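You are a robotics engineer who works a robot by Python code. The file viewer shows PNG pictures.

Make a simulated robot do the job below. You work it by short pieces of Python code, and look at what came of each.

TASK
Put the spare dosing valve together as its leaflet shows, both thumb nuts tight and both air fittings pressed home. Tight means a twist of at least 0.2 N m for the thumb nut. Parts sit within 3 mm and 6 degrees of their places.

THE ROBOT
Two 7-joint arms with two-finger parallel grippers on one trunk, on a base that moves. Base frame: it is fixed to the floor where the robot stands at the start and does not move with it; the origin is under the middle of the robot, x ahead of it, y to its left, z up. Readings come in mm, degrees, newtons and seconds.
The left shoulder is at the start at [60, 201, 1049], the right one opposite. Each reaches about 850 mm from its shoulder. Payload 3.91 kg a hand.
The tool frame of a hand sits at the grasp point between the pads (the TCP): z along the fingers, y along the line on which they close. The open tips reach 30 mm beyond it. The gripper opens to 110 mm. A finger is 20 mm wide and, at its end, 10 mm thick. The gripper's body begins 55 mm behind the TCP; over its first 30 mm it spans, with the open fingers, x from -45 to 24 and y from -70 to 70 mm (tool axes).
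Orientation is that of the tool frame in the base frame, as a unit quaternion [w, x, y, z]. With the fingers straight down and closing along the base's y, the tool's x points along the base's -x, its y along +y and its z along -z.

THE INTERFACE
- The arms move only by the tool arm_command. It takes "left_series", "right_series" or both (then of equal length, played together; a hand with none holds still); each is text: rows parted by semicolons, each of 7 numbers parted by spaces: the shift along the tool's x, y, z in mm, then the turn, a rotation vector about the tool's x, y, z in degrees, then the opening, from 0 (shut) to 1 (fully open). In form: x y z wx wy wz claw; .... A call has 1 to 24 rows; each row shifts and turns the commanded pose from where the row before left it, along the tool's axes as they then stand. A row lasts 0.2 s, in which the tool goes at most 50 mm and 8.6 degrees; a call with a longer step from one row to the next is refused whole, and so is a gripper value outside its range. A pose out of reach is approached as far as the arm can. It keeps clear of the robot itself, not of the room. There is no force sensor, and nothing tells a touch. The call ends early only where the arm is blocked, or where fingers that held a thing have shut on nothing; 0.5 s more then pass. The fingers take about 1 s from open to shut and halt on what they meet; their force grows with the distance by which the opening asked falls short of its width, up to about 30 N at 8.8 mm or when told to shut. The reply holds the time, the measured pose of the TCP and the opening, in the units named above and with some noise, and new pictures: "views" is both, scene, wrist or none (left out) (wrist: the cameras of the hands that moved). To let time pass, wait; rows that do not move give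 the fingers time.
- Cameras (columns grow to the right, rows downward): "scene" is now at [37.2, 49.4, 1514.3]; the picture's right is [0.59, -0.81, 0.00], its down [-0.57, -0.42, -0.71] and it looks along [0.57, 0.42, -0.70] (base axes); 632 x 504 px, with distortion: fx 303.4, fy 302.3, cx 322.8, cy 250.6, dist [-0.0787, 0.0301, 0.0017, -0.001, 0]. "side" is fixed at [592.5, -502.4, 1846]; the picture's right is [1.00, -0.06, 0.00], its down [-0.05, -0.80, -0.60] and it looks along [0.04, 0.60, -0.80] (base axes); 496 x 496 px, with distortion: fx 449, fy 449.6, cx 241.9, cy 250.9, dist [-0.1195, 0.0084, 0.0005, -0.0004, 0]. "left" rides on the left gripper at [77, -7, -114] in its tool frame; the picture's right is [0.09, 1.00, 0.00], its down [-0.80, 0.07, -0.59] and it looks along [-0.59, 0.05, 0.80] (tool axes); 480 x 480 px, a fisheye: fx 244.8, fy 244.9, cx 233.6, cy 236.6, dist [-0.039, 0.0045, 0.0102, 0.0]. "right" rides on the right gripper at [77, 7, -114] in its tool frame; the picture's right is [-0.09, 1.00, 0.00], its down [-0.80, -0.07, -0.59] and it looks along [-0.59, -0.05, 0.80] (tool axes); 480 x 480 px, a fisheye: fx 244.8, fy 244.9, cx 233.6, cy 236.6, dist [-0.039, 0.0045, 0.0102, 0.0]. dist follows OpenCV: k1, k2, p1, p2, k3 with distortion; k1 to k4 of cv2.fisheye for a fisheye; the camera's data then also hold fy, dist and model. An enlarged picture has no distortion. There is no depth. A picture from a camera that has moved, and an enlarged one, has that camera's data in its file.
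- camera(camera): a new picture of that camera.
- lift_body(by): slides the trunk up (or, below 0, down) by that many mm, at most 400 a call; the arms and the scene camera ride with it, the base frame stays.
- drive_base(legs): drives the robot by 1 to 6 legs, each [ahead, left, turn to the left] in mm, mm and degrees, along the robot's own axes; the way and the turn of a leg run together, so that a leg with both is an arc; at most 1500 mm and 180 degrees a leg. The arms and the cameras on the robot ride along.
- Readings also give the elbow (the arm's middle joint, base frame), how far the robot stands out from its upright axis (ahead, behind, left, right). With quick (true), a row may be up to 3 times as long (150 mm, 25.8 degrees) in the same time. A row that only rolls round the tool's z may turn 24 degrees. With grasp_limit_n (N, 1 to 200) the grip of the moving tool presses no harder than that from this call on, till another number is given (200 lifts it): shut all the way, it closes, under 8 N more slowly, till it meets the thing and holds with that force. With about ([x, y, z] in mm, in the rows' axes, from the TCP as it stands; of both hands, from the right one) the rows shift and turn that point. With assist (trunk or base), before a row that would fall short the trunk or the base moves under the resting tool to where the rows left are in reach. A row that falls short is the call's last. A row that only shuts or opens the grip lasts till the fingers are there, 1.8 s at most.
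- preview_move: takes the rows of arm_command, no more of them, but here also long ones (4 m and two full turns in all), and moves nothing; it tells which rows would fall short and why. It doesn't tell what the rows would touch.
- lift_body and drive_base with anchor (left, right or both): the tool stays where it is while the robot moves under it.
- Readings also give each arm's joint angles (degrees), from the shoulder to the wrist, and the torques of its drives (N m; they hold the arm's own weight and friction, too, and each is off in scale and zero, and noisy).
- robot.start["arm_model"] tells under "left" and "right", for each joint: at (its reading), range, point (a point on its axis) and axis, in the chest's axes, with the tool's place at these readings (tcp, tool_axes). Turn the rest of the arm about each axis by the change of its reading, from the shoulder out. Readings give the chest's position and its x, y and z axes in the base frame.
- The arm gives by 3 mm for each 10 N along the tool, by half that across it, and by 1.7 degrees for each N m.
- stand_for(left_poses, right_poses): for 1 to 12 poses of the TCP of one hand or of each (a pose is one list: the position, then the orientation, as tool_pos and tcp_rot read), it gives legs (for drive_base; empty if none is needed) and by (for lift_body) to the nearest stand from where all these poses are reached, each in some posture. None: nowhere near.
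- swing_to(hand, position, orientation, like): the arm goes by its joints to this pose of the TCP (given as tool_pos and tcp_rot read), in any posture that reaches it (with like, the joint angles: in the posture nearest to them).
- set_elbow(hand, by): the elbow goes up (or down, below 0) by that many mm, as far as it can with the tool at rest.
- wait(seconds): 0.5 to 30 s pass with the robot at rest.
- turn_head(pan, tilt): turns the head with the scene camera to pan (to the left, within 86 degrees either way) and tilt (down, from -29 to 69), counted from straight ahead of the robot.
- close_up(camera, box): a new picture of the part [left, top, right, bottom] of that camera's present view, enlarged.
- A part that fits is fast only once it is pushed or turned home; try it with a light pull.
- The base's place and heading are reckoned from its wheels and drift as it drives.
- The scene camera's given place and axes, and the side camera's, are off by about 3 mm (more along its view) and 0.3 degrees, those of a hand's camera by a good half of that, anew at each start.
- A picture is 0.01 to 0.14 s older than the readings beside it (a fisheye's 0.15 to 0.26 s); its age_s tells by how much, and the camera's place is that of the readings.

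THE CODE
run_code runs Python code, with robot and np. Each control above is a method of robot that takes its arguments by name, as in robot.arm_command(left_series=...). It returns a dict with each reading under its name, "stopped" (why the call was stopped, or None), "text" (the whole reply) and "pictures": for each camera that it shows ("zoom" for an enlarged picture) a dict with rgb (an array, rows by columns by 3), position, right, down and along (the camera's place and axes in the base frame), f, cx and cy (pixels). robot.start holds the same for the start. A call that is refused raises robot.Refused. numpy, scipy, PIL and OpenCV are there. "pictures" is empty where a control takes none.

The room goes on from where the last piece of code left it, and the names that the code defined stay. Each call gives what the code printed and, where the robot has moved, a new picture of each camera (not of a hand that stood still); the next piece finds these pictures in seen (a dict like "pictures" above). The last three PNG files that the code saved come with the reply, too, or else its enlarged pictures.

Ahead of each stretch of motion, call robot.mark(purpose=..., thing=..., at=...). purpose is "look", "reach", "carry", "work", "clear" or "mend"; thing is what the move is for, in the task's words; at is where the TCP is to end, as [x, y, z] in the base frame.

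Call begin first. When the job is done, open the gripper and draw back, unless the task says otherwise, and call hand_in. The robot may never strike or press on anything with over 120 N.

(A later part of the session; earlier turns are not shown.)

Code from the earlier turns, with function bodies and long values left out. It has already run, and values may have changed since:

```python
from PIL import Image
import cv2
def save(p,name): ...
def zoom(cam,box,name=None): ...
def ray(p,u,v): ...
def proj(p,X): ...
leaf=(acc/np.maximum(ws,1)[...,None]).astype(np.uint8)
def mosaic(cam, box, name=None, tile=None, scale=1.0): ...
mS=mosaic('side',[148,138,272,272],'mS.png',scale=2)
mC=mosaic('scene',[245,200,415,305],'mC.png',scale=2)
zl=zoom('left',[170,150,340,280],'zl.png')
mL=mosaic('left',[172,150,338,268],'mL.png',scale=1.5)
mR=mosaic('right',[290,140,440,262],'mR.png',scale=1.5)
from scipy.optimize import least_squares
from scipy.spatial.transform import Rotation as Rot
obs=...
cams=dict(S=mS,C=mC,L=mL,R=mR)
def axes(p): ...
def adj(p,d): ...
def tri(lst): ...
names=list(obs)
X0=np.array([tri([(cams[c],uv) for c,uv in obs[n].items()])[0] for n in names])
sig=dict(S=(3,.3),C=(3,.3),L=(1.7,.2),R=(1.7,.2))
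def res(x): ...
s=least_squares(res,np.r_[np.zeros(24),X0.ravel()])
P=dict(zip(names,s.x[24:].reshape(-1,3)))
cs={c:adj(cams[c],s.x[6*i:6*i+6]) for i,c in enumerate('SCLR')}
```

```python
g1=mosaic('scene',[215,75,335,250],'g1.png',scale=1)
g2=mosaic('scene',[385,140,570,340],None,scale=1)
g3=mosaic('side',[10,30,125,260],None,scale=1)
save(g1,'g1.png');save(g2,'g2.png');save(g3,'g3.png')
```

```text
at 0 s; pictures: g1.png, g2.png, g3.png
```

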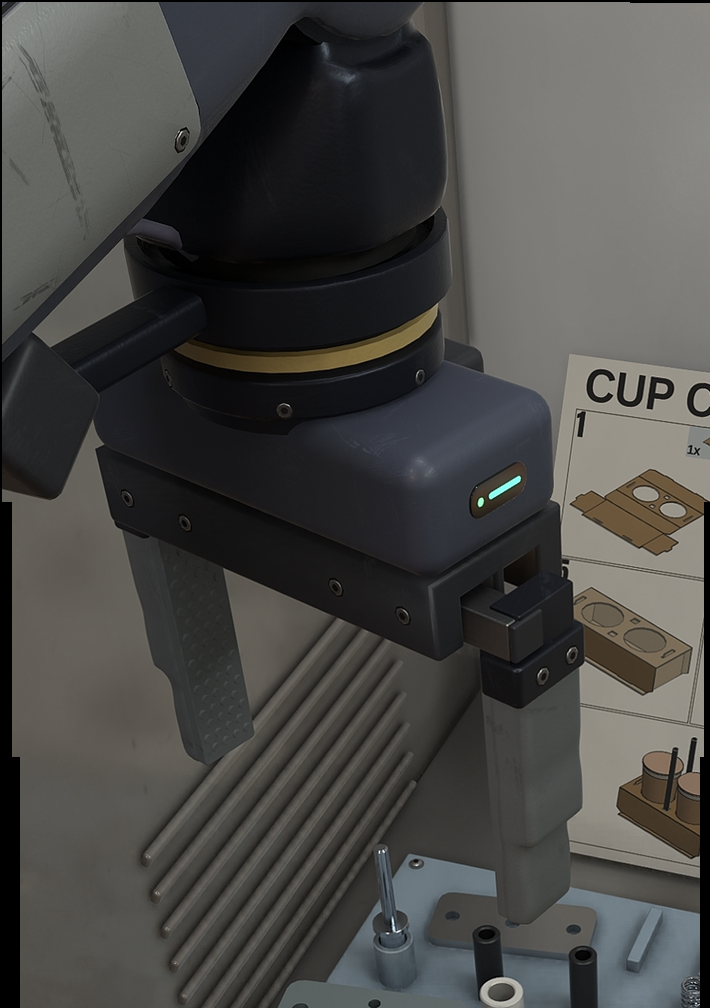

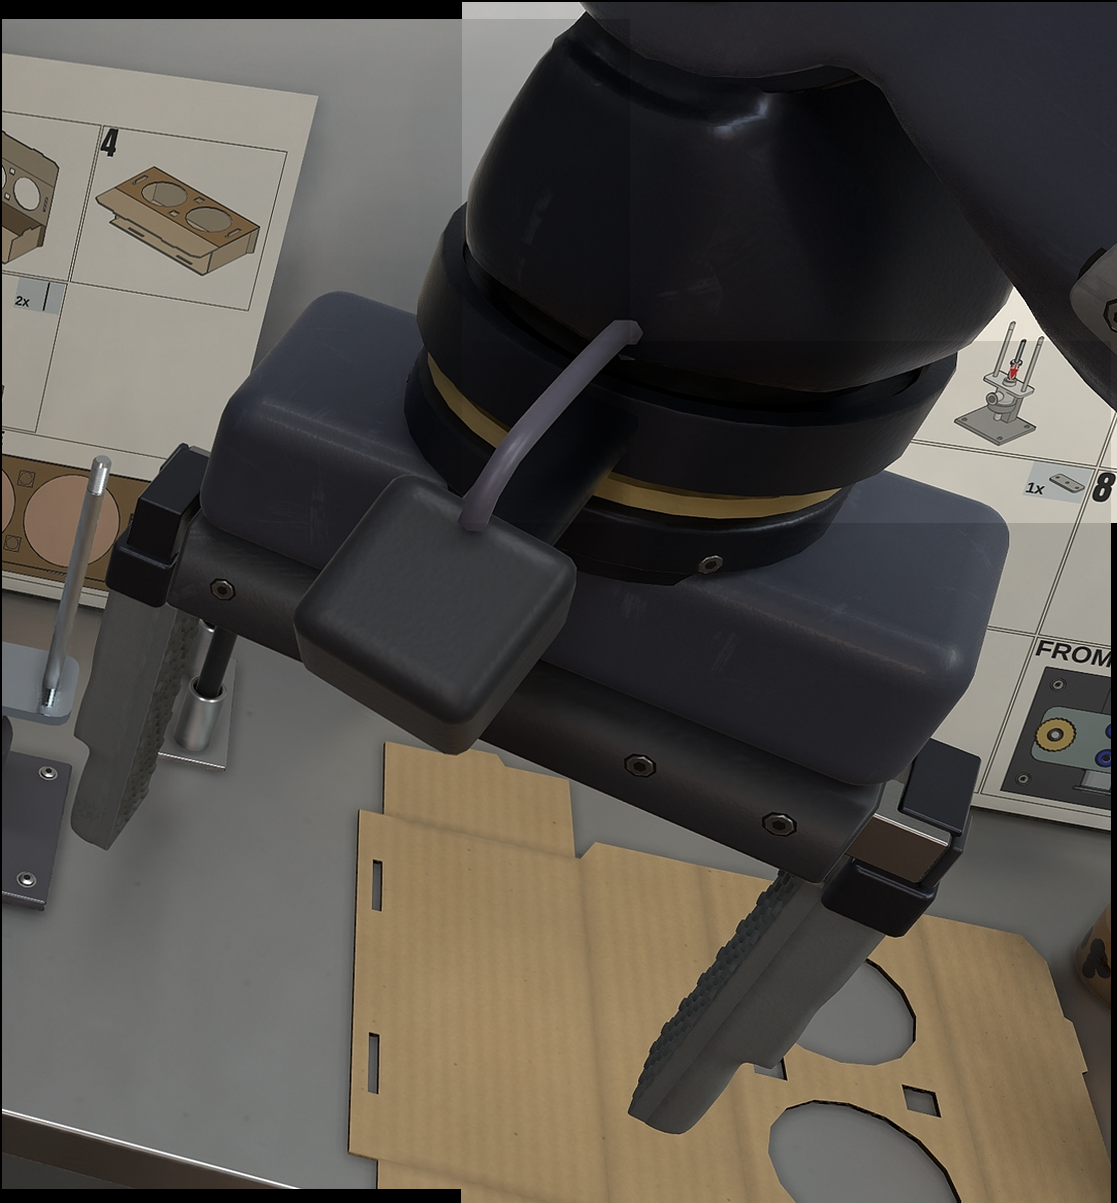

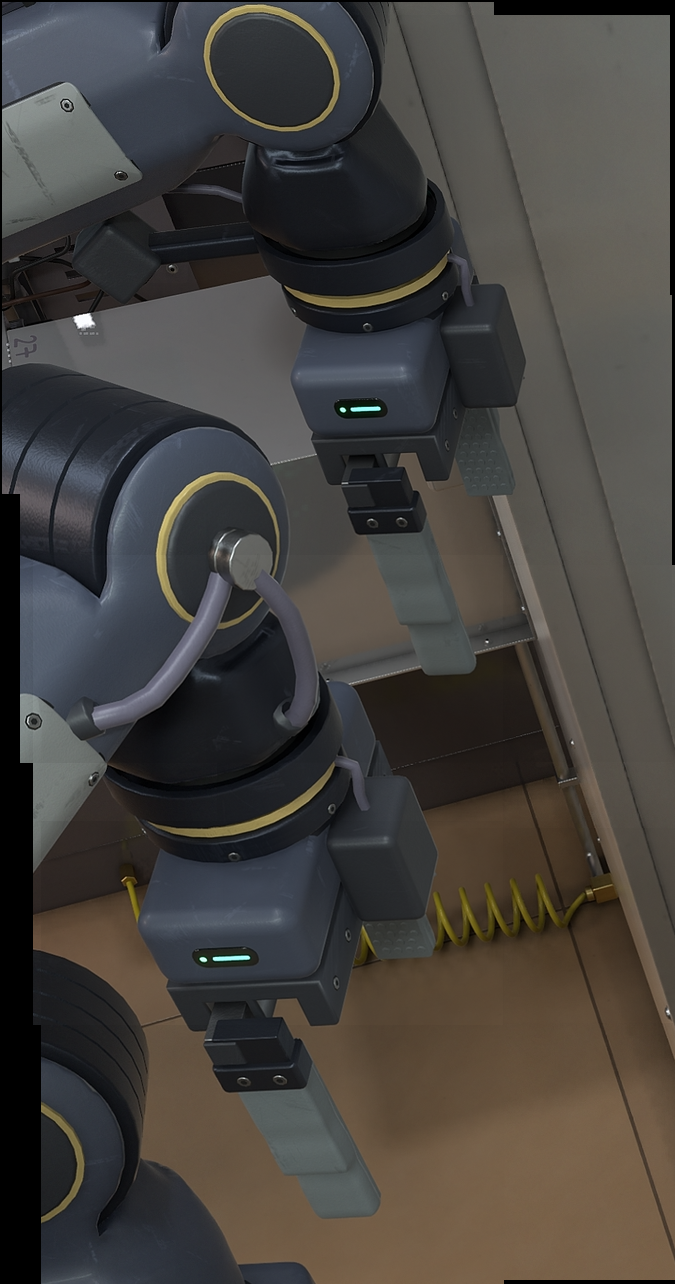

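```python
def R_of(q): return Rot.from_quat([q[1],q[2],q[3],q[0]]).as_matrix()
def q_of(R):
    q=Rot.from_matrix(R).as_quat();return [float(q[3]),float(q[0]),float(q[1]),float(q[2])]
def line(im,p,pts,col=(255,0,0),closed=False,th=1):
    uv=proj(p,np.array(pts));cv2.polylines(im,[np.round(uv*16).astype(np.int32)],closed,col,th,cv2.LINE_AA,4)
def circ(c,r,n=48,R=np.eye(3)):
    a=np.linspace(0,2*np.pi,n);return np.array(c)+r*np.stack([np.cos(a),np.sin(a),0*a],1)@R.T
def atz(p,uv,z):
    o,d=ray(p,*uv);return o+d*(z-o[2])/d[2]
TH=18.9
U=np.array([np.cos(np.radians(TH)),np.sin(np.radians(TH)),0]);V=np.array([-U[1],U[0],0]);Z=np.array([0,0,1.])
O=np.array([607.5,273.5,0])
def uvz(X): d=np.array(X)-O;return np.array([d@U,d@V,d[2]])
st=robot.start
pl=np.array(st['left_tool_pos']);Rl=R_of(st['left_tcp_rot'])
dS=s.x[0:6].copy();dC=s.x[6:12].copy()
ims=[]
for g,d in ((g1,dC),(g3,dS)):
    p=adj(g,d);im=g['rgb'].copy()
    for sy in (-1,1):
        for z in (30,0,-55):
            line(im,p,[pl+Rl@np.array(a) for a in [(-10,55*sy,z),(10,55*sy,z),(10,65*sy,z),(-10,65*sy,z)]],closed=True)
    line(im,p,[pl+Rl@np.array(a) for a in [(-24,-60,-55),(24,-60,-55),(24,60,-55),(-24,60,-55)]],(0,255,0),closed=True)
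    line(im,p,[pl+Rl@np.array(a) for a in [(-45,-18,-75),(-45,18,-75),(-45,18,-105),(-45,-18,-105)]],(0,255,255),closed=True)
    ims.append(im[:1000])
Image.fromarray(np.hstack(ims)).save('a.png')
print('wall',uvz(atz(cs['R'],(1445,130),824)),uvz(atz(cs['R'],(1212,1320),824)),uvz(atz(cs['S'],(0,441),824)),uvz(atz(cs['S'],(1300,82),824)))
print('front',uvz(atz(cs['C'],(5,1078),824)),uvz(atz(cs['S'],(350,1590),824)))
for n in P: print(n,uvz(P[n]))
# tray corners
for a in [((350,1150),(1005,1188),(502,335)),((63,478),(29,936),(1432,120))]:
    print(tri([(cs[c],uv) for c,uv in zip('SCL',a)]))
```

```text
wall [-169.55  385.45  824.  ] [354.67 387.34 824.  ] [-140.86  384.88  824.  ] [252.52 383.69 824.  ]
front [-170.13  346.59  824.  ] [-168.05  -20.64  824.  ]
tFR [-119.61  113.92  829.48]
tFL [-119.74  352.57  829.46]
tBL [138.2  352.27 829.47]
tBR [138.75 113.98 829.49]
bFL [-38.06  47.46 831.41]
bFR [-38.1  -48.13 831.41]
bBR [ 37.51 -48.16 831.4 ]
bBL [ 37.18  47.32 831.41]
nut1 [-83.96 164.86 843.3 ]
nut2 [  5.2  159.02 843.29]
blue [-80.   209.83 839.16]
fit1 [-30.22 203.35 863.3 ]
fit2 [-30.24 148.67 863.31]
sleeve [  2.11 240.16 872.87]
sp1 [ 39.35 263.23 877.01]
sp2 [ 39.37 205.61 877.  ]
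needle [ 39.41 322.8  925.1 ]
cylL [-59.22 330.1  890.23]
cylR [-49.62 255.12 890.36]
cylF [-65.14 291.31 890.15]
cylB [-43.43 294.07 890.16]
plL [ 92.69 308.77 833.7 ]
plM [ 97.94 271.25 833.91]
plR [103.22 233.9  834.  ]
spring [ 60.82 146.28 851.23]
rodL [   0.15   38.1  1066.04]
rodR [   0.24  -37.74 1066.  ]
bore [ -0.4   -0.22 931.72]
(array([452.18, 331.47, 824.45]), [np.float64(0.1709748325060716), np.float64(0.25624553597229005), np.float64(0.2972123050944202)])
(array([368.58, 573.87, 826.02]), [np.float64(0.31273851427250865), np.float64(0.5975927313909918), np.float64(0.7318672723691972)])
at 0 s; pictures: a.png
```

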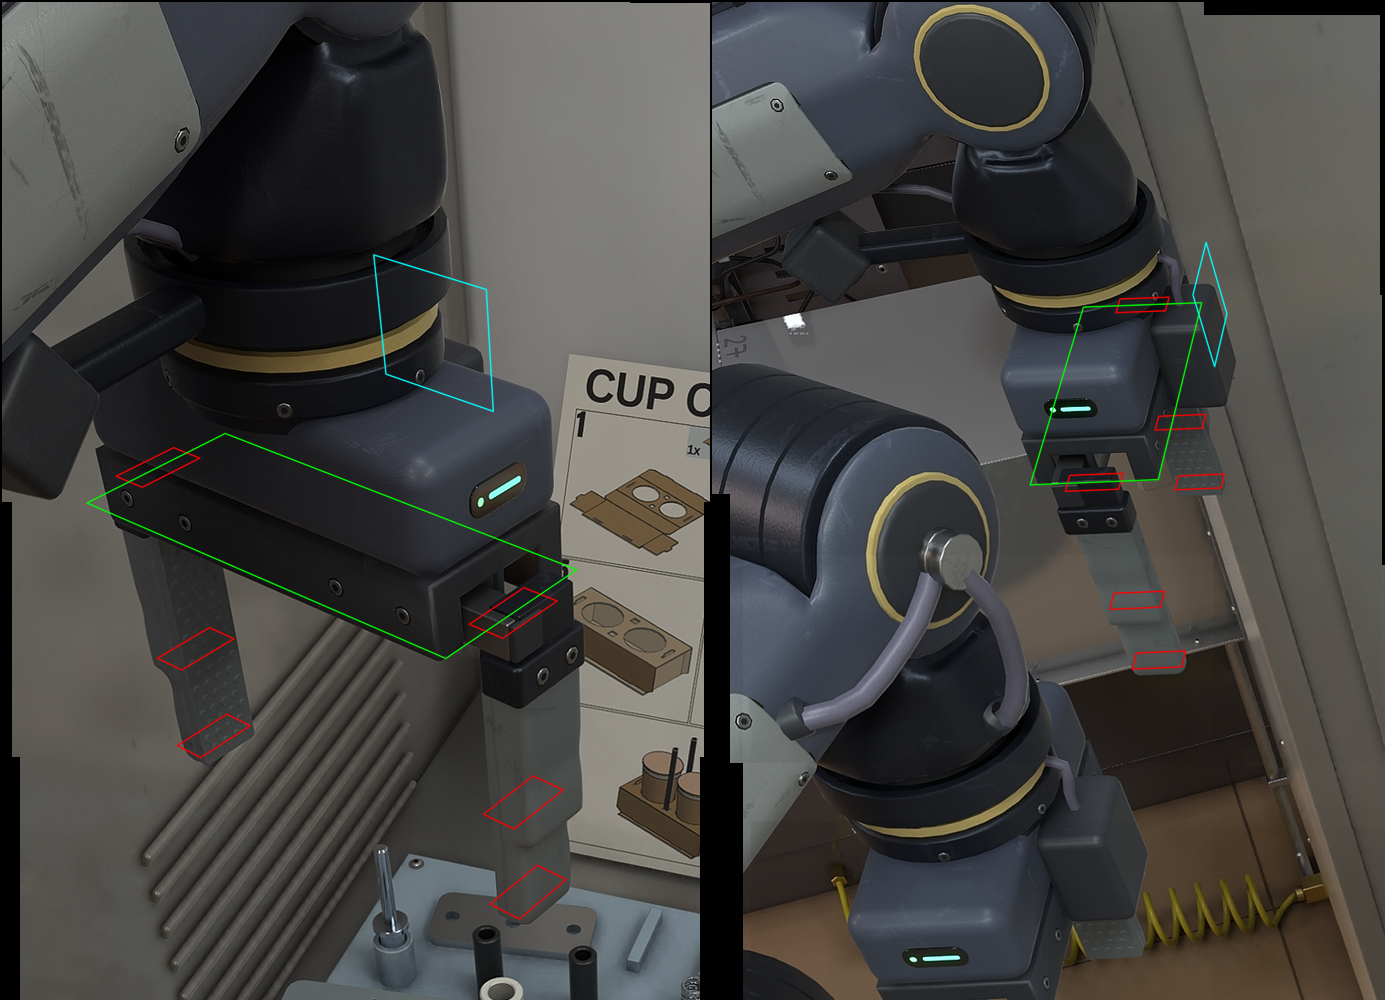

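```python
ZT=827.3
def at(n,z): return np.array([P[n][0],P[n][1],z])
model={'sleeve':[(None,11.8),(None,7.3),(ZT,11.8)],'sp1':[(None,7.6),(None,4.3),(ZT,7.6)],'sp2':[(None,7.6),(None,4.3),(ZT,7.6)],
'blue':[(None,11.3),(None,4.3),(ZT,11.3)],'nut1':[(None,13.8),(None,4.5),(832,13.8)],'nut2':[(None,13.8),(832,13.8)],
'fit1':[(None,5),(860,6.8),(836,7.5),(ZT,7.5)],'fit2':[(860,6.8),(836,7.5),(ZT,7.5)],'spring':[(None,7.3),(ZT,7.3)],
'needle':[(None,3.5),(868,10),(864,10),(855,11),(ZT,11)],'bore':[(None,12.1)],'rodL':[(None,3.8),(1048,3.8),(931.7,3.8)],'rodR':[(None,3.8),(1048,3.8),(931.7,3.8)],
'cylL':[(None,4.3)],'cylR':[(None,4.3)],'cylF':[(None,3.3)],'plL':[(None,4.3)],'plR':[(None,4.3)],'plM':[(None,4.3)]}
def crop(p,X,half,sc):
    c=proj(p,X);q=dict(p);q['f']=p['f']*sc;q['cx']=(p['cx']-c[0])*sc+half[0];q['cy']=(p['cy']-c[1])*sc+half[1]
    M=np.array([[sc,0,half[0]-c[0]*sc],[0,sc,half[1]-c[1]*sc]])
    q['rgb']=cv2.warpAffine(p['rgb'],M,(2*half[0],2*half[1]),flags=cv2.INTER_CUBIC);return q
def dots(im,p,pts,col=(255,0,0),r=1):
    for uv in proj(p,np.array(pts)).reshape(-1,2): cv2.circle(im,tuple(np.round(uv*16).astype(int).tolist()),int(16*r),col,-1,cv2.LINE_AA,4)
rows=[]
for c in 'CS':
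    r=[]
    for n,zc in (('sleeve',850),('sp2',852),('blue',835),('nut1',835),('fit1',845),('spring',840),('needle',850)):
        q=crop(cs[c],at(n,zc),(130,250),2.2)
        for z,rr in model[n]: dots(q['rgb'],q,circ(P[n] if z is None else at(n,z),rr,25))
        r.append(q['rgb'])
    rows.append(np.hstack(r))
Image.fromarray(np.vstack(rows)).save('a.png')
r=[]
for c in 'CS':
  rr_=[]
  for n,zc in (('rodL',1058),('rodR',1058),('bore',931),('needle',920),('cylR',890),('plR',834)):
    q=crop(cs[c],at(n,zc),(160,160),2.8)
    for z,rr in model[n]: dots(q['rgb'],q,circ(P[n] if z is None else at(n,z),rr,17))
    rr_.append(q['rgb'])
  r.append(np.hstack(rr_))
Image.fromarray(np.vstack(r)).save('b.png')
Image.fromarray(np.hstack([cv2.resize(leaf[y0:y1,x0:x1],None,fx=600/(y1-y0),fy=600/(y1-y0),interpolation=cv2.INTER_CUBIC)[:600] for x0,y0,x1,y1 in ((835,150,890,250),(1260,155,1310,255),(1380+110,400,1590,600),(375,1085,465,1185),(830,1082,885,1182))])).save('c.png')
```

```text
at 0 s; pictures: a.png, b.png, c.png
```

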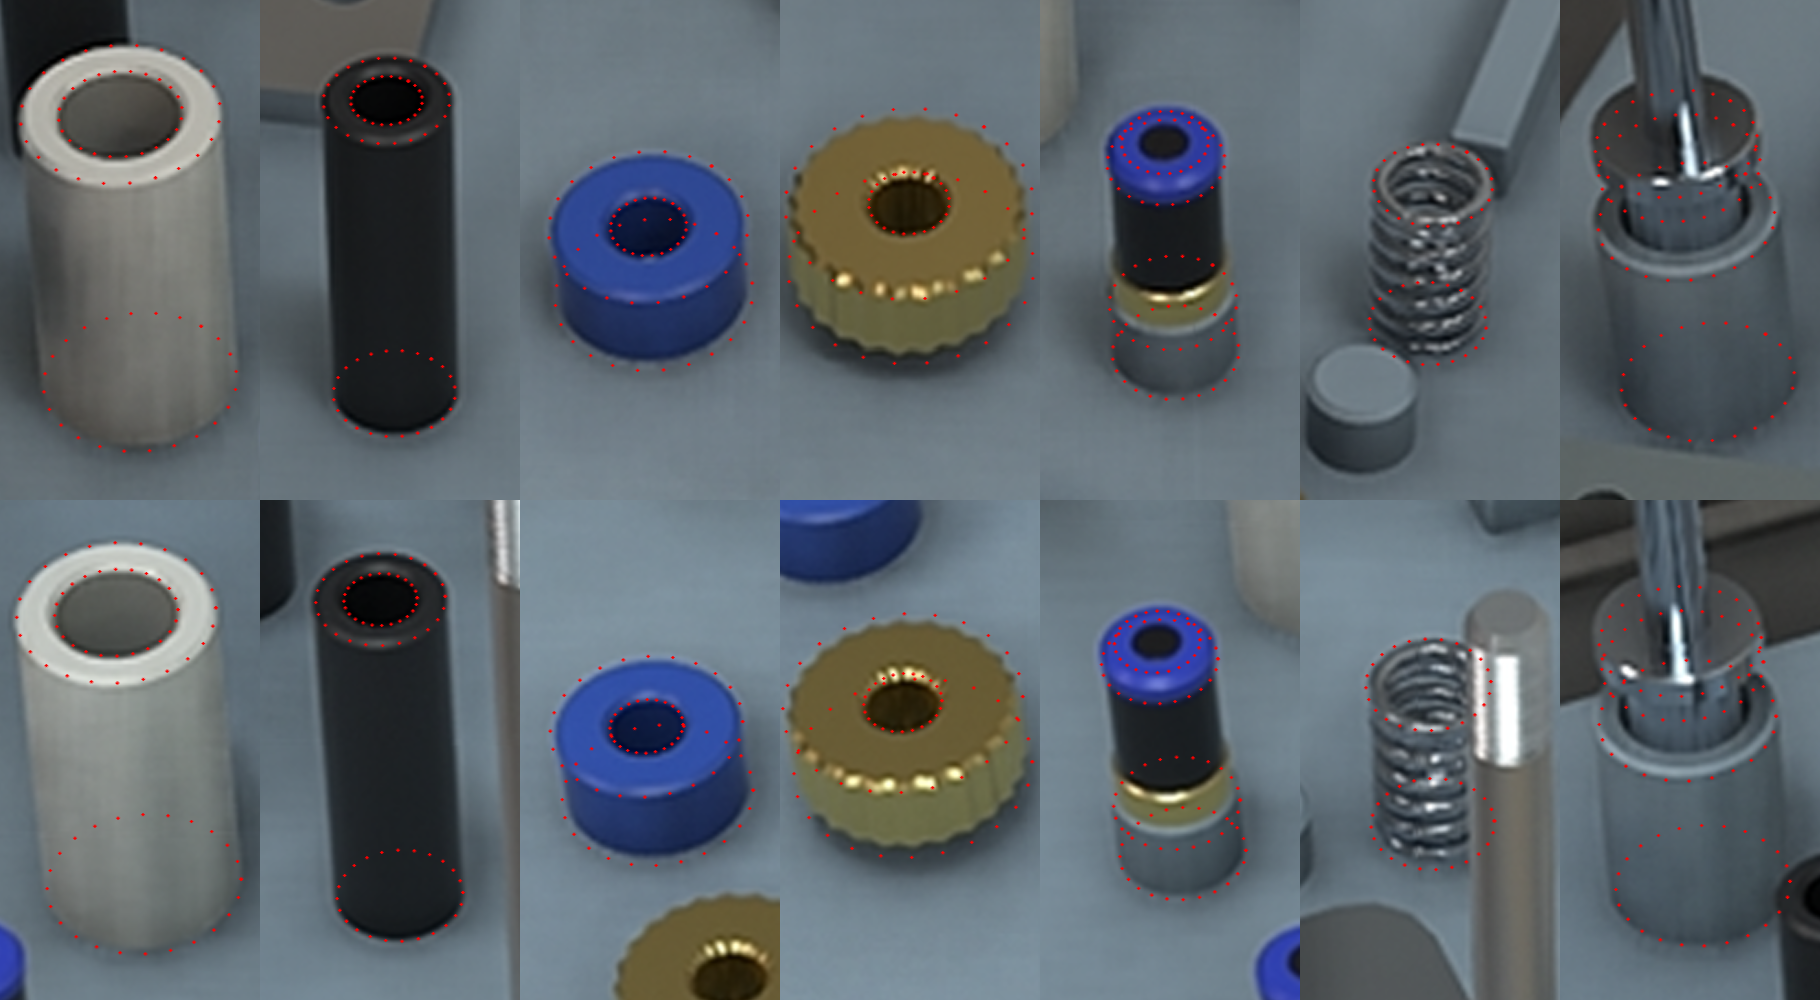

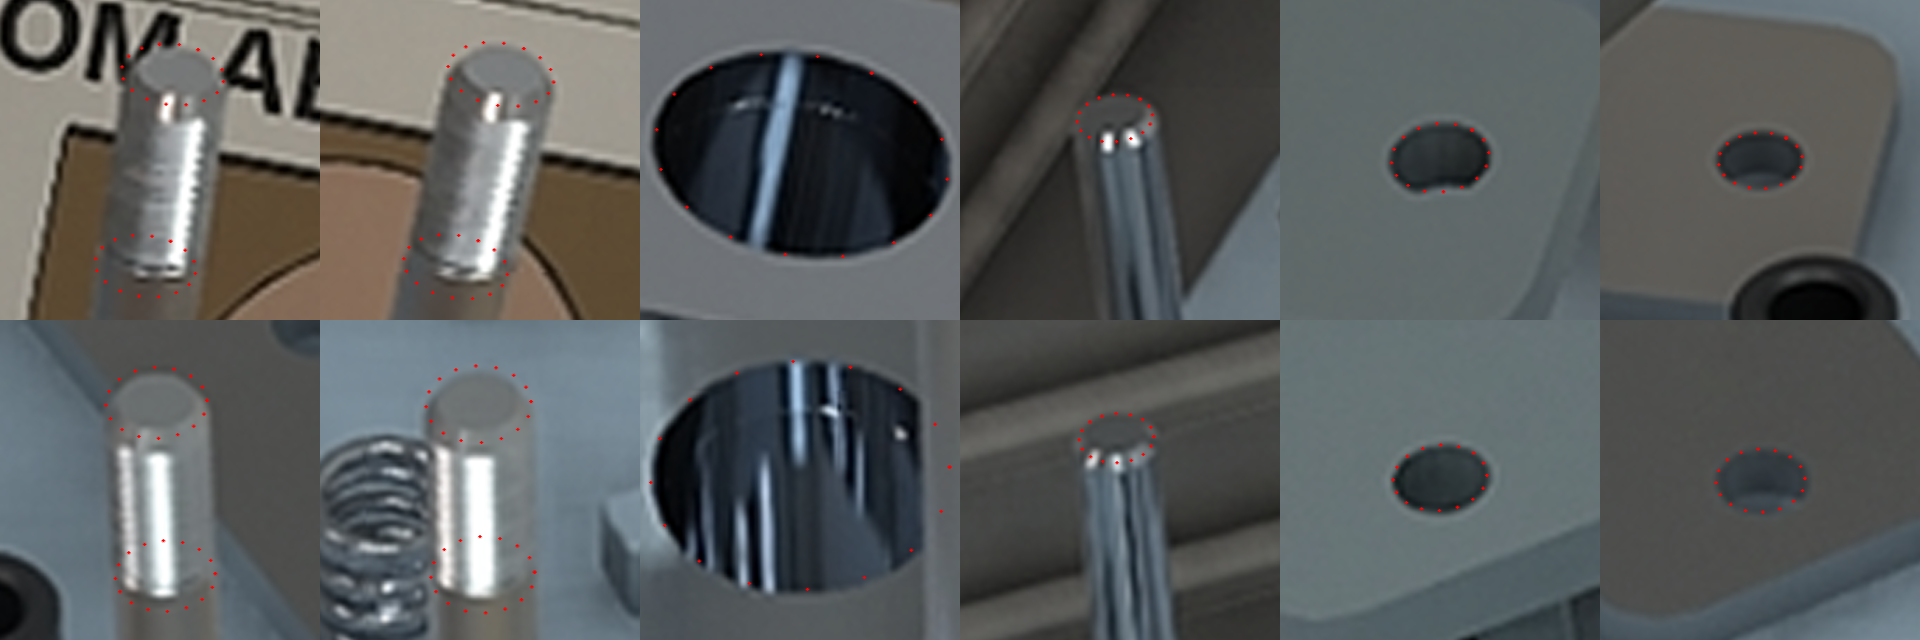

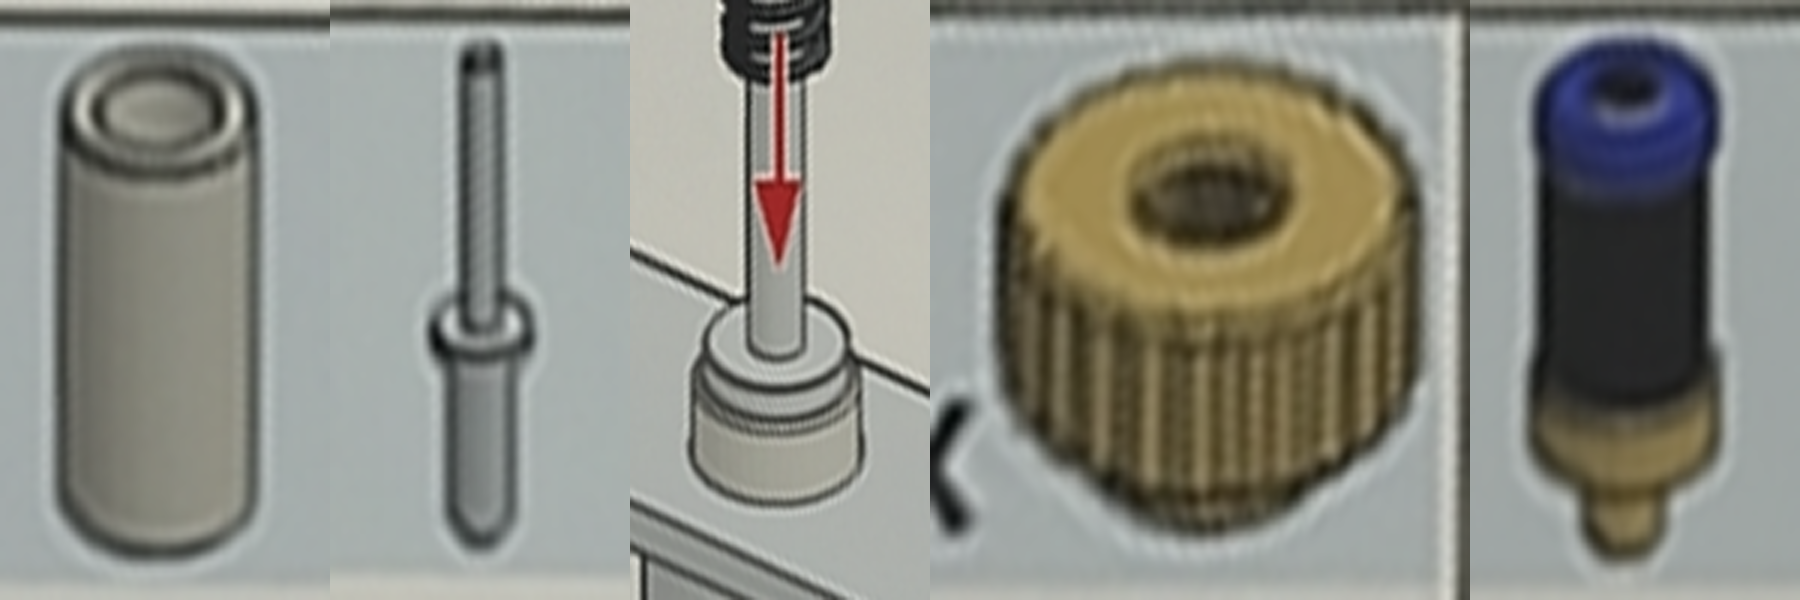

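```python
ZT=827.8
def Rtool(psi,a):
    # heading psi (deg, from table depth axis), lean a (fingers point forward-down)
    h=np.radians(TH+psi);F=np.array([np.cos(h),np.sin(h),0]);L=np.array([-F[1],F[0],0]);a=np.radians(a)
    z=F*np.sin(a)-Z*np.cos(a);return np.stack([np.cross(L,z),L,z],1)
def tcp_for(g,R,d=20): return np.array(g)-d*R[:,2]
def pose7(p,R): return [float(x) for x in p]+q_of(R)
poses=[]
for g,R in [(at('sleeve',868),Rtool(20,42)),(at('needle',912),Rtool(30,42)),(at('spring',848),Rtool(0,42)),(at('blue',842),Rtool(0,42)),(at('bore',948),Rtool(0,42)),(at('rodR',1120),Rtool(0,42)),(at('plM',839),Rtool(98,0)),(at('cylF',890),Rtool(97,0)),(at('bore',1150),Rtool(90,0)),(at('rodR',1080),Rtool(0,0))]:
    poses.append(pose7(tcp_for(g,R),R))
r=robot.stand_for(left_poses=poses);print(r['text'])
r=robot.preview_move(left_series='-100 100 150 0 0 0 0.5; 0 0 0 0 -42 0 0.5');print(r)
r=robot.camera(camera='left');print(r['text'],r.keys())
```

```text
legs: [[150.0, 0.0, 0.0]]
by: 0.0
{'stopped': None, 'text': 'every row is in reach', 'every row is in reach': '', 'pictures': {}}
taken dict_keys(['stopped', 'text', 'taken', 'pictures'])
at 0 s; pictures: scene, side
```

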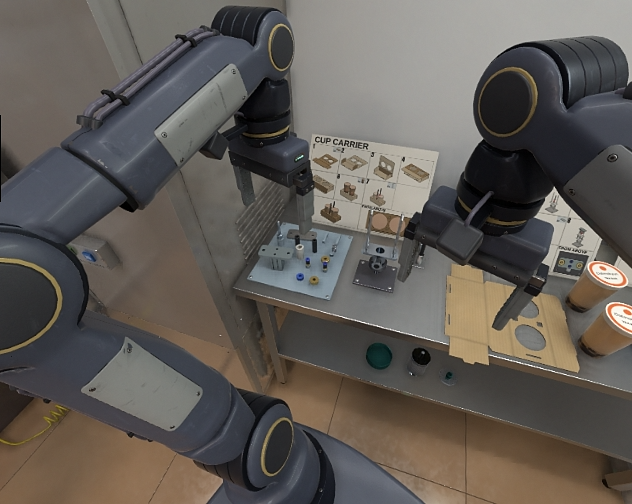

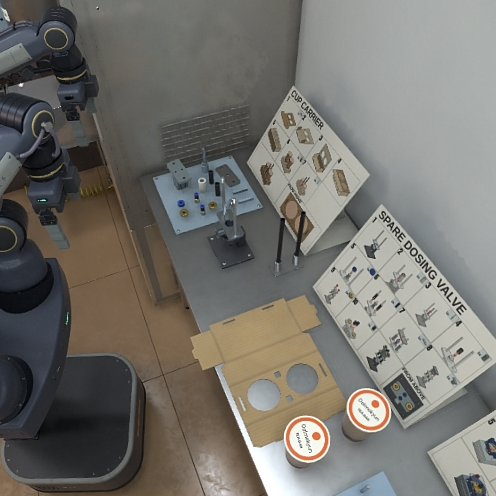

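```python
Rg=Rtool(15,35);pg=tcp_for(at('sleeve',868),Rg,22)
robot.mark(purpose='reach',thing='white sleeve of the dosing valve',at=[float(x) for x in pg])
r=robot.drive_base(legs=[[110,0,0]]);print(r['text'])
last=r
for i in range(3):
    p=robot.camera(camera='left')['pictures']['left'];print(p['position'],p['right']*100,p['along']*100,p['age_s'])
p=robot.camera(camera='scene')['pictures']['scene'];print(p['position'],p['right']*100,p['along']*100)
p=robot.camera(camera='side')['pictures']['side'];print(p['position'],p['right']*100,p['along']*100)
```

```text
t: 1.6
left_tool_pos: [410.1, 331.6, 1251.3]
left_tcp_rot: [-0.002, 0.0, 1.0, -0.001]
left_grip_width: 110.0
left_joint angles: [16.5, -10.7, 15.7, 82.3, -17.9, 107.0, -6.4]
left_joint torques: [-1.66, -5.67, 1.83, -6.8, 0.0, 0.07, -0.01]
left_elbow: [109.8, 299.8, 1366.5]
right_tool_pos: [415.8, 52.8, 1249.1]
right_tcp_rot: [-0.001, 0.001, 1.0, -0.001]
right_grip_width: 109.8
right_joint angles: [-46.7, 24.8, 16.5, 68.4, -16.4, 105.5, 60.9]
right_joint torques: [-3.73, -8.86, 2.01, -7.11, 0.04, 0.11, 0.0]
right_elbow: [265.6, -209.4, 1369.7]
trunk travel left (down, up): [-492.0, 98.0]
robot x, y, heading: [110.4, -0.9, -0.1]
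stands out: [356.0, 287.0, 403.0, 298.0]
chest position: [111.7, 0.5, 1048.7]
chest axes: [[1.0, -0.0012, -0.0015], [0.0012, 1.0, -0.0008], [0.0015, 0.0008, 1.0]]
head pan, tilt: [36.3, 44.7]
[ 331.9  326.3 1366.4] [-8.72 99.61 -0.11] [ 58.95   5.07 -80.61] 0.198
[ 331.9  326.3 1366.4] [-8.72 99.61 -0.11] [ 58.95   5.07 -80.61] 0.198
[ 331.9  326.3 1366.4] [-8.72 99.61 -0.11] [ 58.95   5.07 -80.61] 0.198
[ 148.9   49.1 1514.3] [ 59.05 -80.7   -0.02] [ 57.29  41.94 -70.42]
[ 592.5 -502.4 1846. ] [99.79 -6.48  0.  ] [  3.88  59.76 -80.08]
at 2 s; pictures: scene, right, left, side
```

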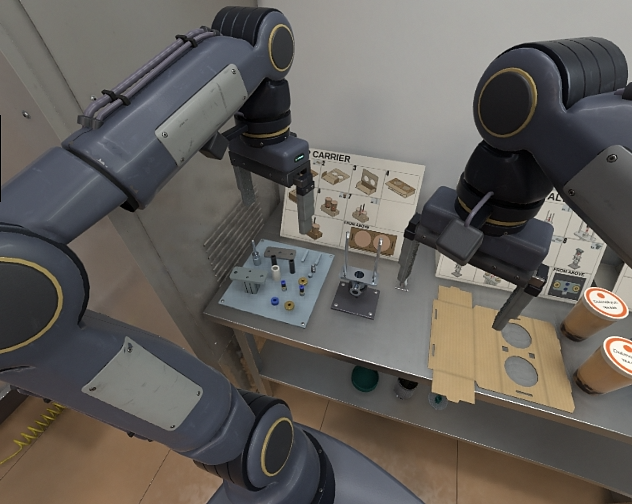

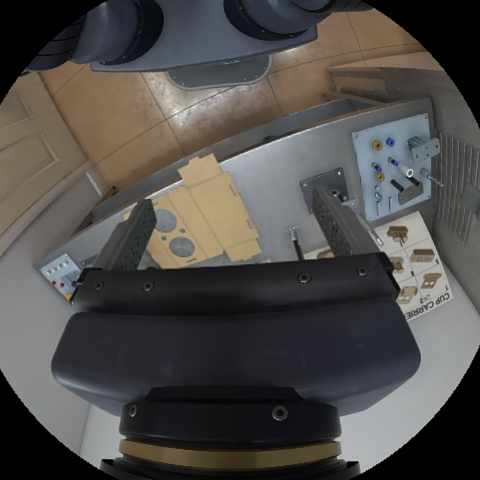

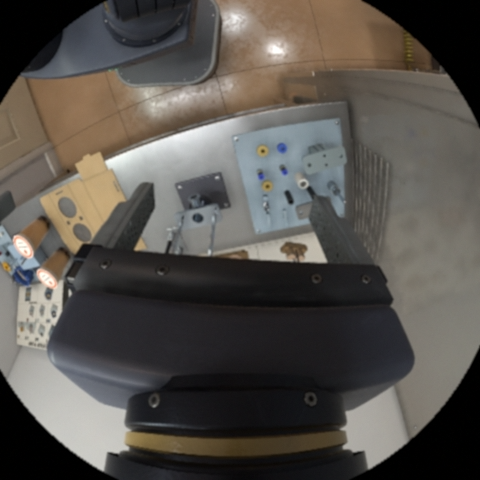

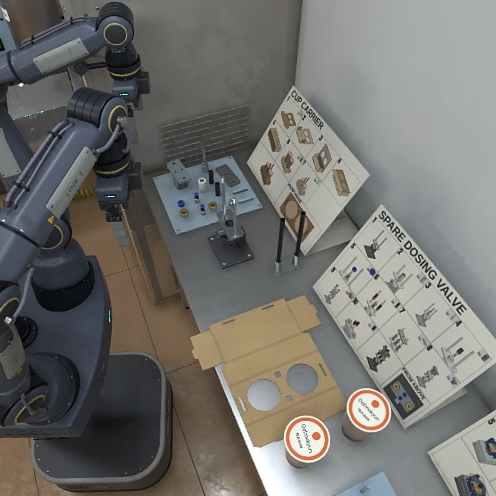

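```python
from scipy.ndimage import map_coordinates, gaussian_filter
from scipy.optimize import minimize
def rawproj(p,X):
    X=np.atleast_2d(np.asarray(X,float))-np.array(p['position']);c=X@axes(p)
    d=p['dist']
    if p.get('model')=='fisheye':
        rr=np.hypot(c[:,0],c[:,1]);t=np.arctan2(rr,c[:,2]);td=t*(1+d[0]*t**2+d[1]*t**4+d[2]*t**6+d[3]*t**8)
        x=td*c[:,0]/rr;y=td*c[:,1]/rr
    else:
        a=c[:,0]/c[:,2];b=c[:,1]/c[:,2];r2=a*a+b*b;k=1+d[0]*r2+d[1]*r2**2
        x=a*k+2*d[2]*a*b+d[3]*(r2+2*a*a);y=b*k+d[2]*(r2+2*b*b)+2*d[3]*a*b
    return np.stack([p['cx']+p['f']*x,p['cy']+p['fy']*y],-1)
def findcirc(p,X,r,pol=1,search=2.5,R=np.eye(3),col=None,arc=None):
    # returns image centre of a horizontal circle near its prediction; pol=1: dark inside
    c=proj(p,X);pts=proj(p,circ(X,r,49,R))[:-1]-c
    ppm=p['f']/((np.array(X)-p['position'])@p['along'])
    S=search*ppm;h=int(np.abs(pts).max()*1.3+S+6);H,W=p['rgb'].shape[:2]
    if ppm<0 or not(h*0.5<c[0]<W-h*0.5 and h*0.5<c[1]<H-h*0.5): return None
    x0,y0=int(c[0])-h,int(c[1])-h
    sub=cv2.getRectSubPix(p['rgb'],(2*h+1,2*h+1),(x0+h,y0+h)).astype(float)
    g=np.log(sub.mean(2)+15) if col is None else sub@np.array(col)/100
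    sg=max(0.8,0.15*ppm)
    gx=gaussian_filter(g,sg,order=(0,1))*sg;gy=gaussian_filter(g,sg,order=(1,0))*sg
    t=np.roll(pts,-1,0)-np.roll(pts,1,0);n=np.stack([t[:,1],-t[:,0]],1);n/=np.linalg.norm(n,axis=1)[:,None]
    n*=np.sign((n*pts).sum(1))[:,None]
    def sc(d):
        d=np.atleast_2d(d);q=(c-[x0,y0])+d[:,None,:2]+pts[None]*(1+d[:,None,2:3]/(r*ppm))
        v=map_coordinates(gx,[q[...,1],q[...,0]],order=1)*n[:,0]+map_coordinates(gy,[q[...,1],q[...,0]],order=1)*n[:,1]
        v=v*pol if pol else np.abs(v)
        return np.mean(np.sign(v)*np.sqrt(np.abs(v)+1e-4),1)
    gs=np.linspace(-S,S,int(2*S/sg)+2)
    G=np.array([(a,b,e*r*ppm) for a in gs for b in gs for e in (-0.08,0,0.08)])
    v=sc(G);d=G[v.argmax()]
    o=minimize(lambda d:-sc(d)[0],d,method='Nelder-Mead',options=dict(initial_simplex=d+np.vstack([np.zeros(3),np.eye(3)*0.7]),xatol=0.02))
    return c+o.x[:2],r+o.x[2]/ppm,-o.fun
feat={n:(1.9,1) for n in ('tFR','tFL','tBL','tBR','bFL','bFR','bBR','bBL')}
feat.update(cylL=(4.4,1),cylR=(4.4,1),cylF=(3.3,1),cylB=(3.3,1),fit1=(2.9,1),fit2=(2.9,1),sleeve=(7.3,1),sp1=(4.3,1),sp2=(4.3,1),bore=(12.4,1))
mC2=mosaic('scene',[215,225,395,335]);mL2=mosaic('left',[165,110,352,262]);mR2=mosaic('right',[295,105,450,250]);mS2=mosaic('side',[148,138,272,272])
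views={'S':('S',mS),'C':('C',mC),'L':('L',mL),'R':('R',mR),'C2':('C',mC2),'L2':('L',mL2),'R2':('R',mR2)}
dd={c:s.x[6*i:6*i+6] for i,c in enumerate('SCLR')}
det={}
for vn,(c,p) in views.items():
    q=adj(p,dd[c]);out=[]
    for n,(r,pol) in feat.items():
        if len(vn)==1 and c not in obs[n]: continue
        o=findcirc(q,P[n],r,pol,search=1.0 if len(vn)==1 else 5)
        if o is None: continue
        ppm=q['f']/((P[n]-q['position'])@q['along'])
        det[vn,n]=o;e=(o[0]-proj(q,P[n]))/ppm
        out.append('%s(%.1f,%.1f r%.1f s%.2f)'%(n,e[0],e[1],o[1],o[2]))
    print(vn,' '.join(out))
save(mC2,'a.png');save(mL2,'b.png');save(mR2,'c.png')
```

```text
S tFR(-0.2,-0.3 r1.5 s0.57) tFL(-0.3,-0.3 r1.5 s0.56) tBL(0.0,-0.6 r1.5 s0.53) tBR(-0.1,-0.2 r1.5 s0.55) bFL(-0.0,-0.1 r1.5 s0.56) bFR(0.0,-0.2 r1.5 s0.51) bBR(0.1,-0.1 r1.5 s0.58) cylL(0.2,0.1 r4.4 s0.48) cylR(0.2,0.1 r4.4 s0.46) cylF(0.1,0.0 r3.1 s0.53) cylB(0.0,0.2 r3.2 s0.52) fit1(-0.1,-0.0 r2.8 s0.47) fit2(-0.0,-0.0 r2.8 s0.46) sleeve(0.0,0.3 r7.3 s0.46) sp1(-0.1,0.1 r4.3 s0.54) sp2(-0.1,0.1 r4.3 s0.51) bore(0.5,0.2 r12.3 s0.34)
C tFR(-0.1,-0.2 r1.5 s0.60) tFL(0.0,-0.3 r1.5 s0.54) tBL(0.0,-0.8 r1.4 s0.54) tBR(0.1,-0.4 r1.4 s0.58) bFL(0.0,-0.4 r1.5 s0.56) bFR(-0.2,-0.4 r1.5 s0.57) bBR(-0.0,-0.5 r1.5 s0.55) bBL(-0.1,-0.7 r1.5 s0.60) cylL(0.1,0.0 r4.4 s0.47) cylR(-0.0,0.0 r4.3 s0.44) cylF(0.0,0.1 r3.2 s0.54) cylB(0.0,0.1 r3.1 s0.53) fit1(-0.1,-0.0 r2.8 s0.47) fit2(-0.1,-0.0 r2.8 s0.45) sleeve(-0.1,0.3 r7.3 s0.49) sp1(0.2,0.0 r4.4 s0.52) sp2(0.2,-0.0 r4.3 s0.54) bore(-0.1,-0.1 r12.1 s0.63)
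L tFR(-0.1,0.3 r1.3 s0.45) tFL(-0.1,0.5 r1.3 s0.44) bFL(-0.3,0.4 r1.3 s0.44) bFR(-0.3,0.5 r1.2 s0.46) bBL(-0.2,0.6 r1.3 s0.46) cylR(-0.0,0.2 r4.3 s0.25) fit1(-0.1,0.0 r2.7 s0.37) fit2(-0.1,0.0 r2.7 s0.37) sleeve(-0.2,-0.1 r7.1 s0.40) sp1(-0.5,0.1 r4.2 s0.44) sp2(-0.5,0.1 r4.2 s0.45)
R tFR(0.0,0.4 r1.5 s0.55) tFL(0.4,0.1 r1.4 s0.48) tBL(0.9,0.9 r1.4 s0.51) bFR(-0.3,0.8 r1.4 s0.53) bBR(-0.2,0.6 r1.4 s0.55) cylL(-0.0,0.4 r4.3 s0.43) cylR(-0.1,0.3 r4.3 s0.43) cylF(-0.0,0.3 r3.1 s0.48) cylB(-0.0,0.3 r3.1 s0.47) fit1(0.0,0.3 r2.7 s0.44) fit2(-0.0,0.4 r2.7 s0.43) sleeve(-0.1,0.1 r7.2 s0.45) sp1(-0.1,0.4 r4.2 s0.50) sp2(-0.2,0.5 r4.3 s0.51)
C2 tFR(1.8,-1.4 r1.5 s0.64) tFL(2.7,-1.7 r1.6 s0.60) tBL(2.9,-1.8 r1.5 s0.61) tBR(2.3,-1.1 r1.5 s0.63) bFL(2.0,-1.2 r1.6 s0.63) bFR(1.6,-1.3 r1.5 s0.60) bBR(1.8,-1.1 r1.5 s0.63) bBL(2.1,-1.4 r1.6 s0.65) cylL(2.8,-1.3 r4.4 s0.50) cylR(2.5,-1.2 r4.4 s0.44) cylF(2.5,-1.2 r3.2 s0.58) cylB(2.6,-1.1 r3.2 s0.58) fit1(2.2,-1.1 r2.9 s0.53) fit2(2.1,-1.1 r2.8 s0.52) sleeve(2.4,-0.8 r7.3 s0.54) sp1(2.7,-1.0 r4.4 s0.59) sp2(2.5,-0.9 r4.4 s0.59) bore(1.8,-0.8 r12.2 s0.63)
L2 tFR(0.0,3.3 r1.3 s0.47) tFL(-1.8,4.4 r1.3 s0.52) tBL(-2.4,2.5 r1.3 s0.49) tBR(-1.0,1.6 r1.2 s0.52) bFL(-0.1,2.7 r1.2 s0.48) bFR(0.5,2.5 r1.3 s0.51) bBR(-2.9,-5.7 r1.0 s0.11) bBL(-0.2,2.3 r1.2 s0.53) cylL(-2.2,3.8 r4.3 s0.33) cylR(-1.5,3.3 r4.3 s0.34) cylF(-1.8,3.6 r3.1 s0.46) cylB(-1.9,3.3 r3.0 s0.45) fit1(-1.1,2.8 r2.7 s0.42) fit2(-0.6,2.6 r2.7 s0.41) sleeve(-1.6,2.6 r7.1 s0.47) sp1(-7.0,3.4 r3.1 s0.33) sp2(-1.7,2.2 r4.3 s0.52) bore(0.4,2.0 r12.0 s0.49)
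R2 tFR(-3.8,3.6 r1.5 s0.58) tFL(-5.9,4.8 r1.4 s0.55) tBL(-6.6,3.2 r1.4 s0.56) tBR(-5.2,2.2 r1.4 s0.58) bFL(-3.9,3.0 r1.4 s0.58) bFR(-3.4,2.9 r1.3 s0.57) bBR(-2.9,-3.4 r1.2 s0.21) bBL(-4.1,2.7 r1.4 s0.62) cylL(-7.0,4.6 r4.3 s0.48) cylR(-6.0,4.0 r4.2 s0.43) cylF(-6.4,4.3 r3.1 s0.53) cylB(-6.4,4.1 r3.1 s0.53) fit1(-5.3,3.4 r2.7 s0.49) fit2(-4.8,3.2 r2.7 s0.49) sleeve(-6.2,3.2 r7.2 s0.50) sp1(-6.5,3.2 r4.2 s0.54) sp2(-6.0,2.9 r4.3 s0.55) bore(5.8,-4.4 r12.3 s0.07)
at 2 s; pictures: a.png, b.png, c.png
```

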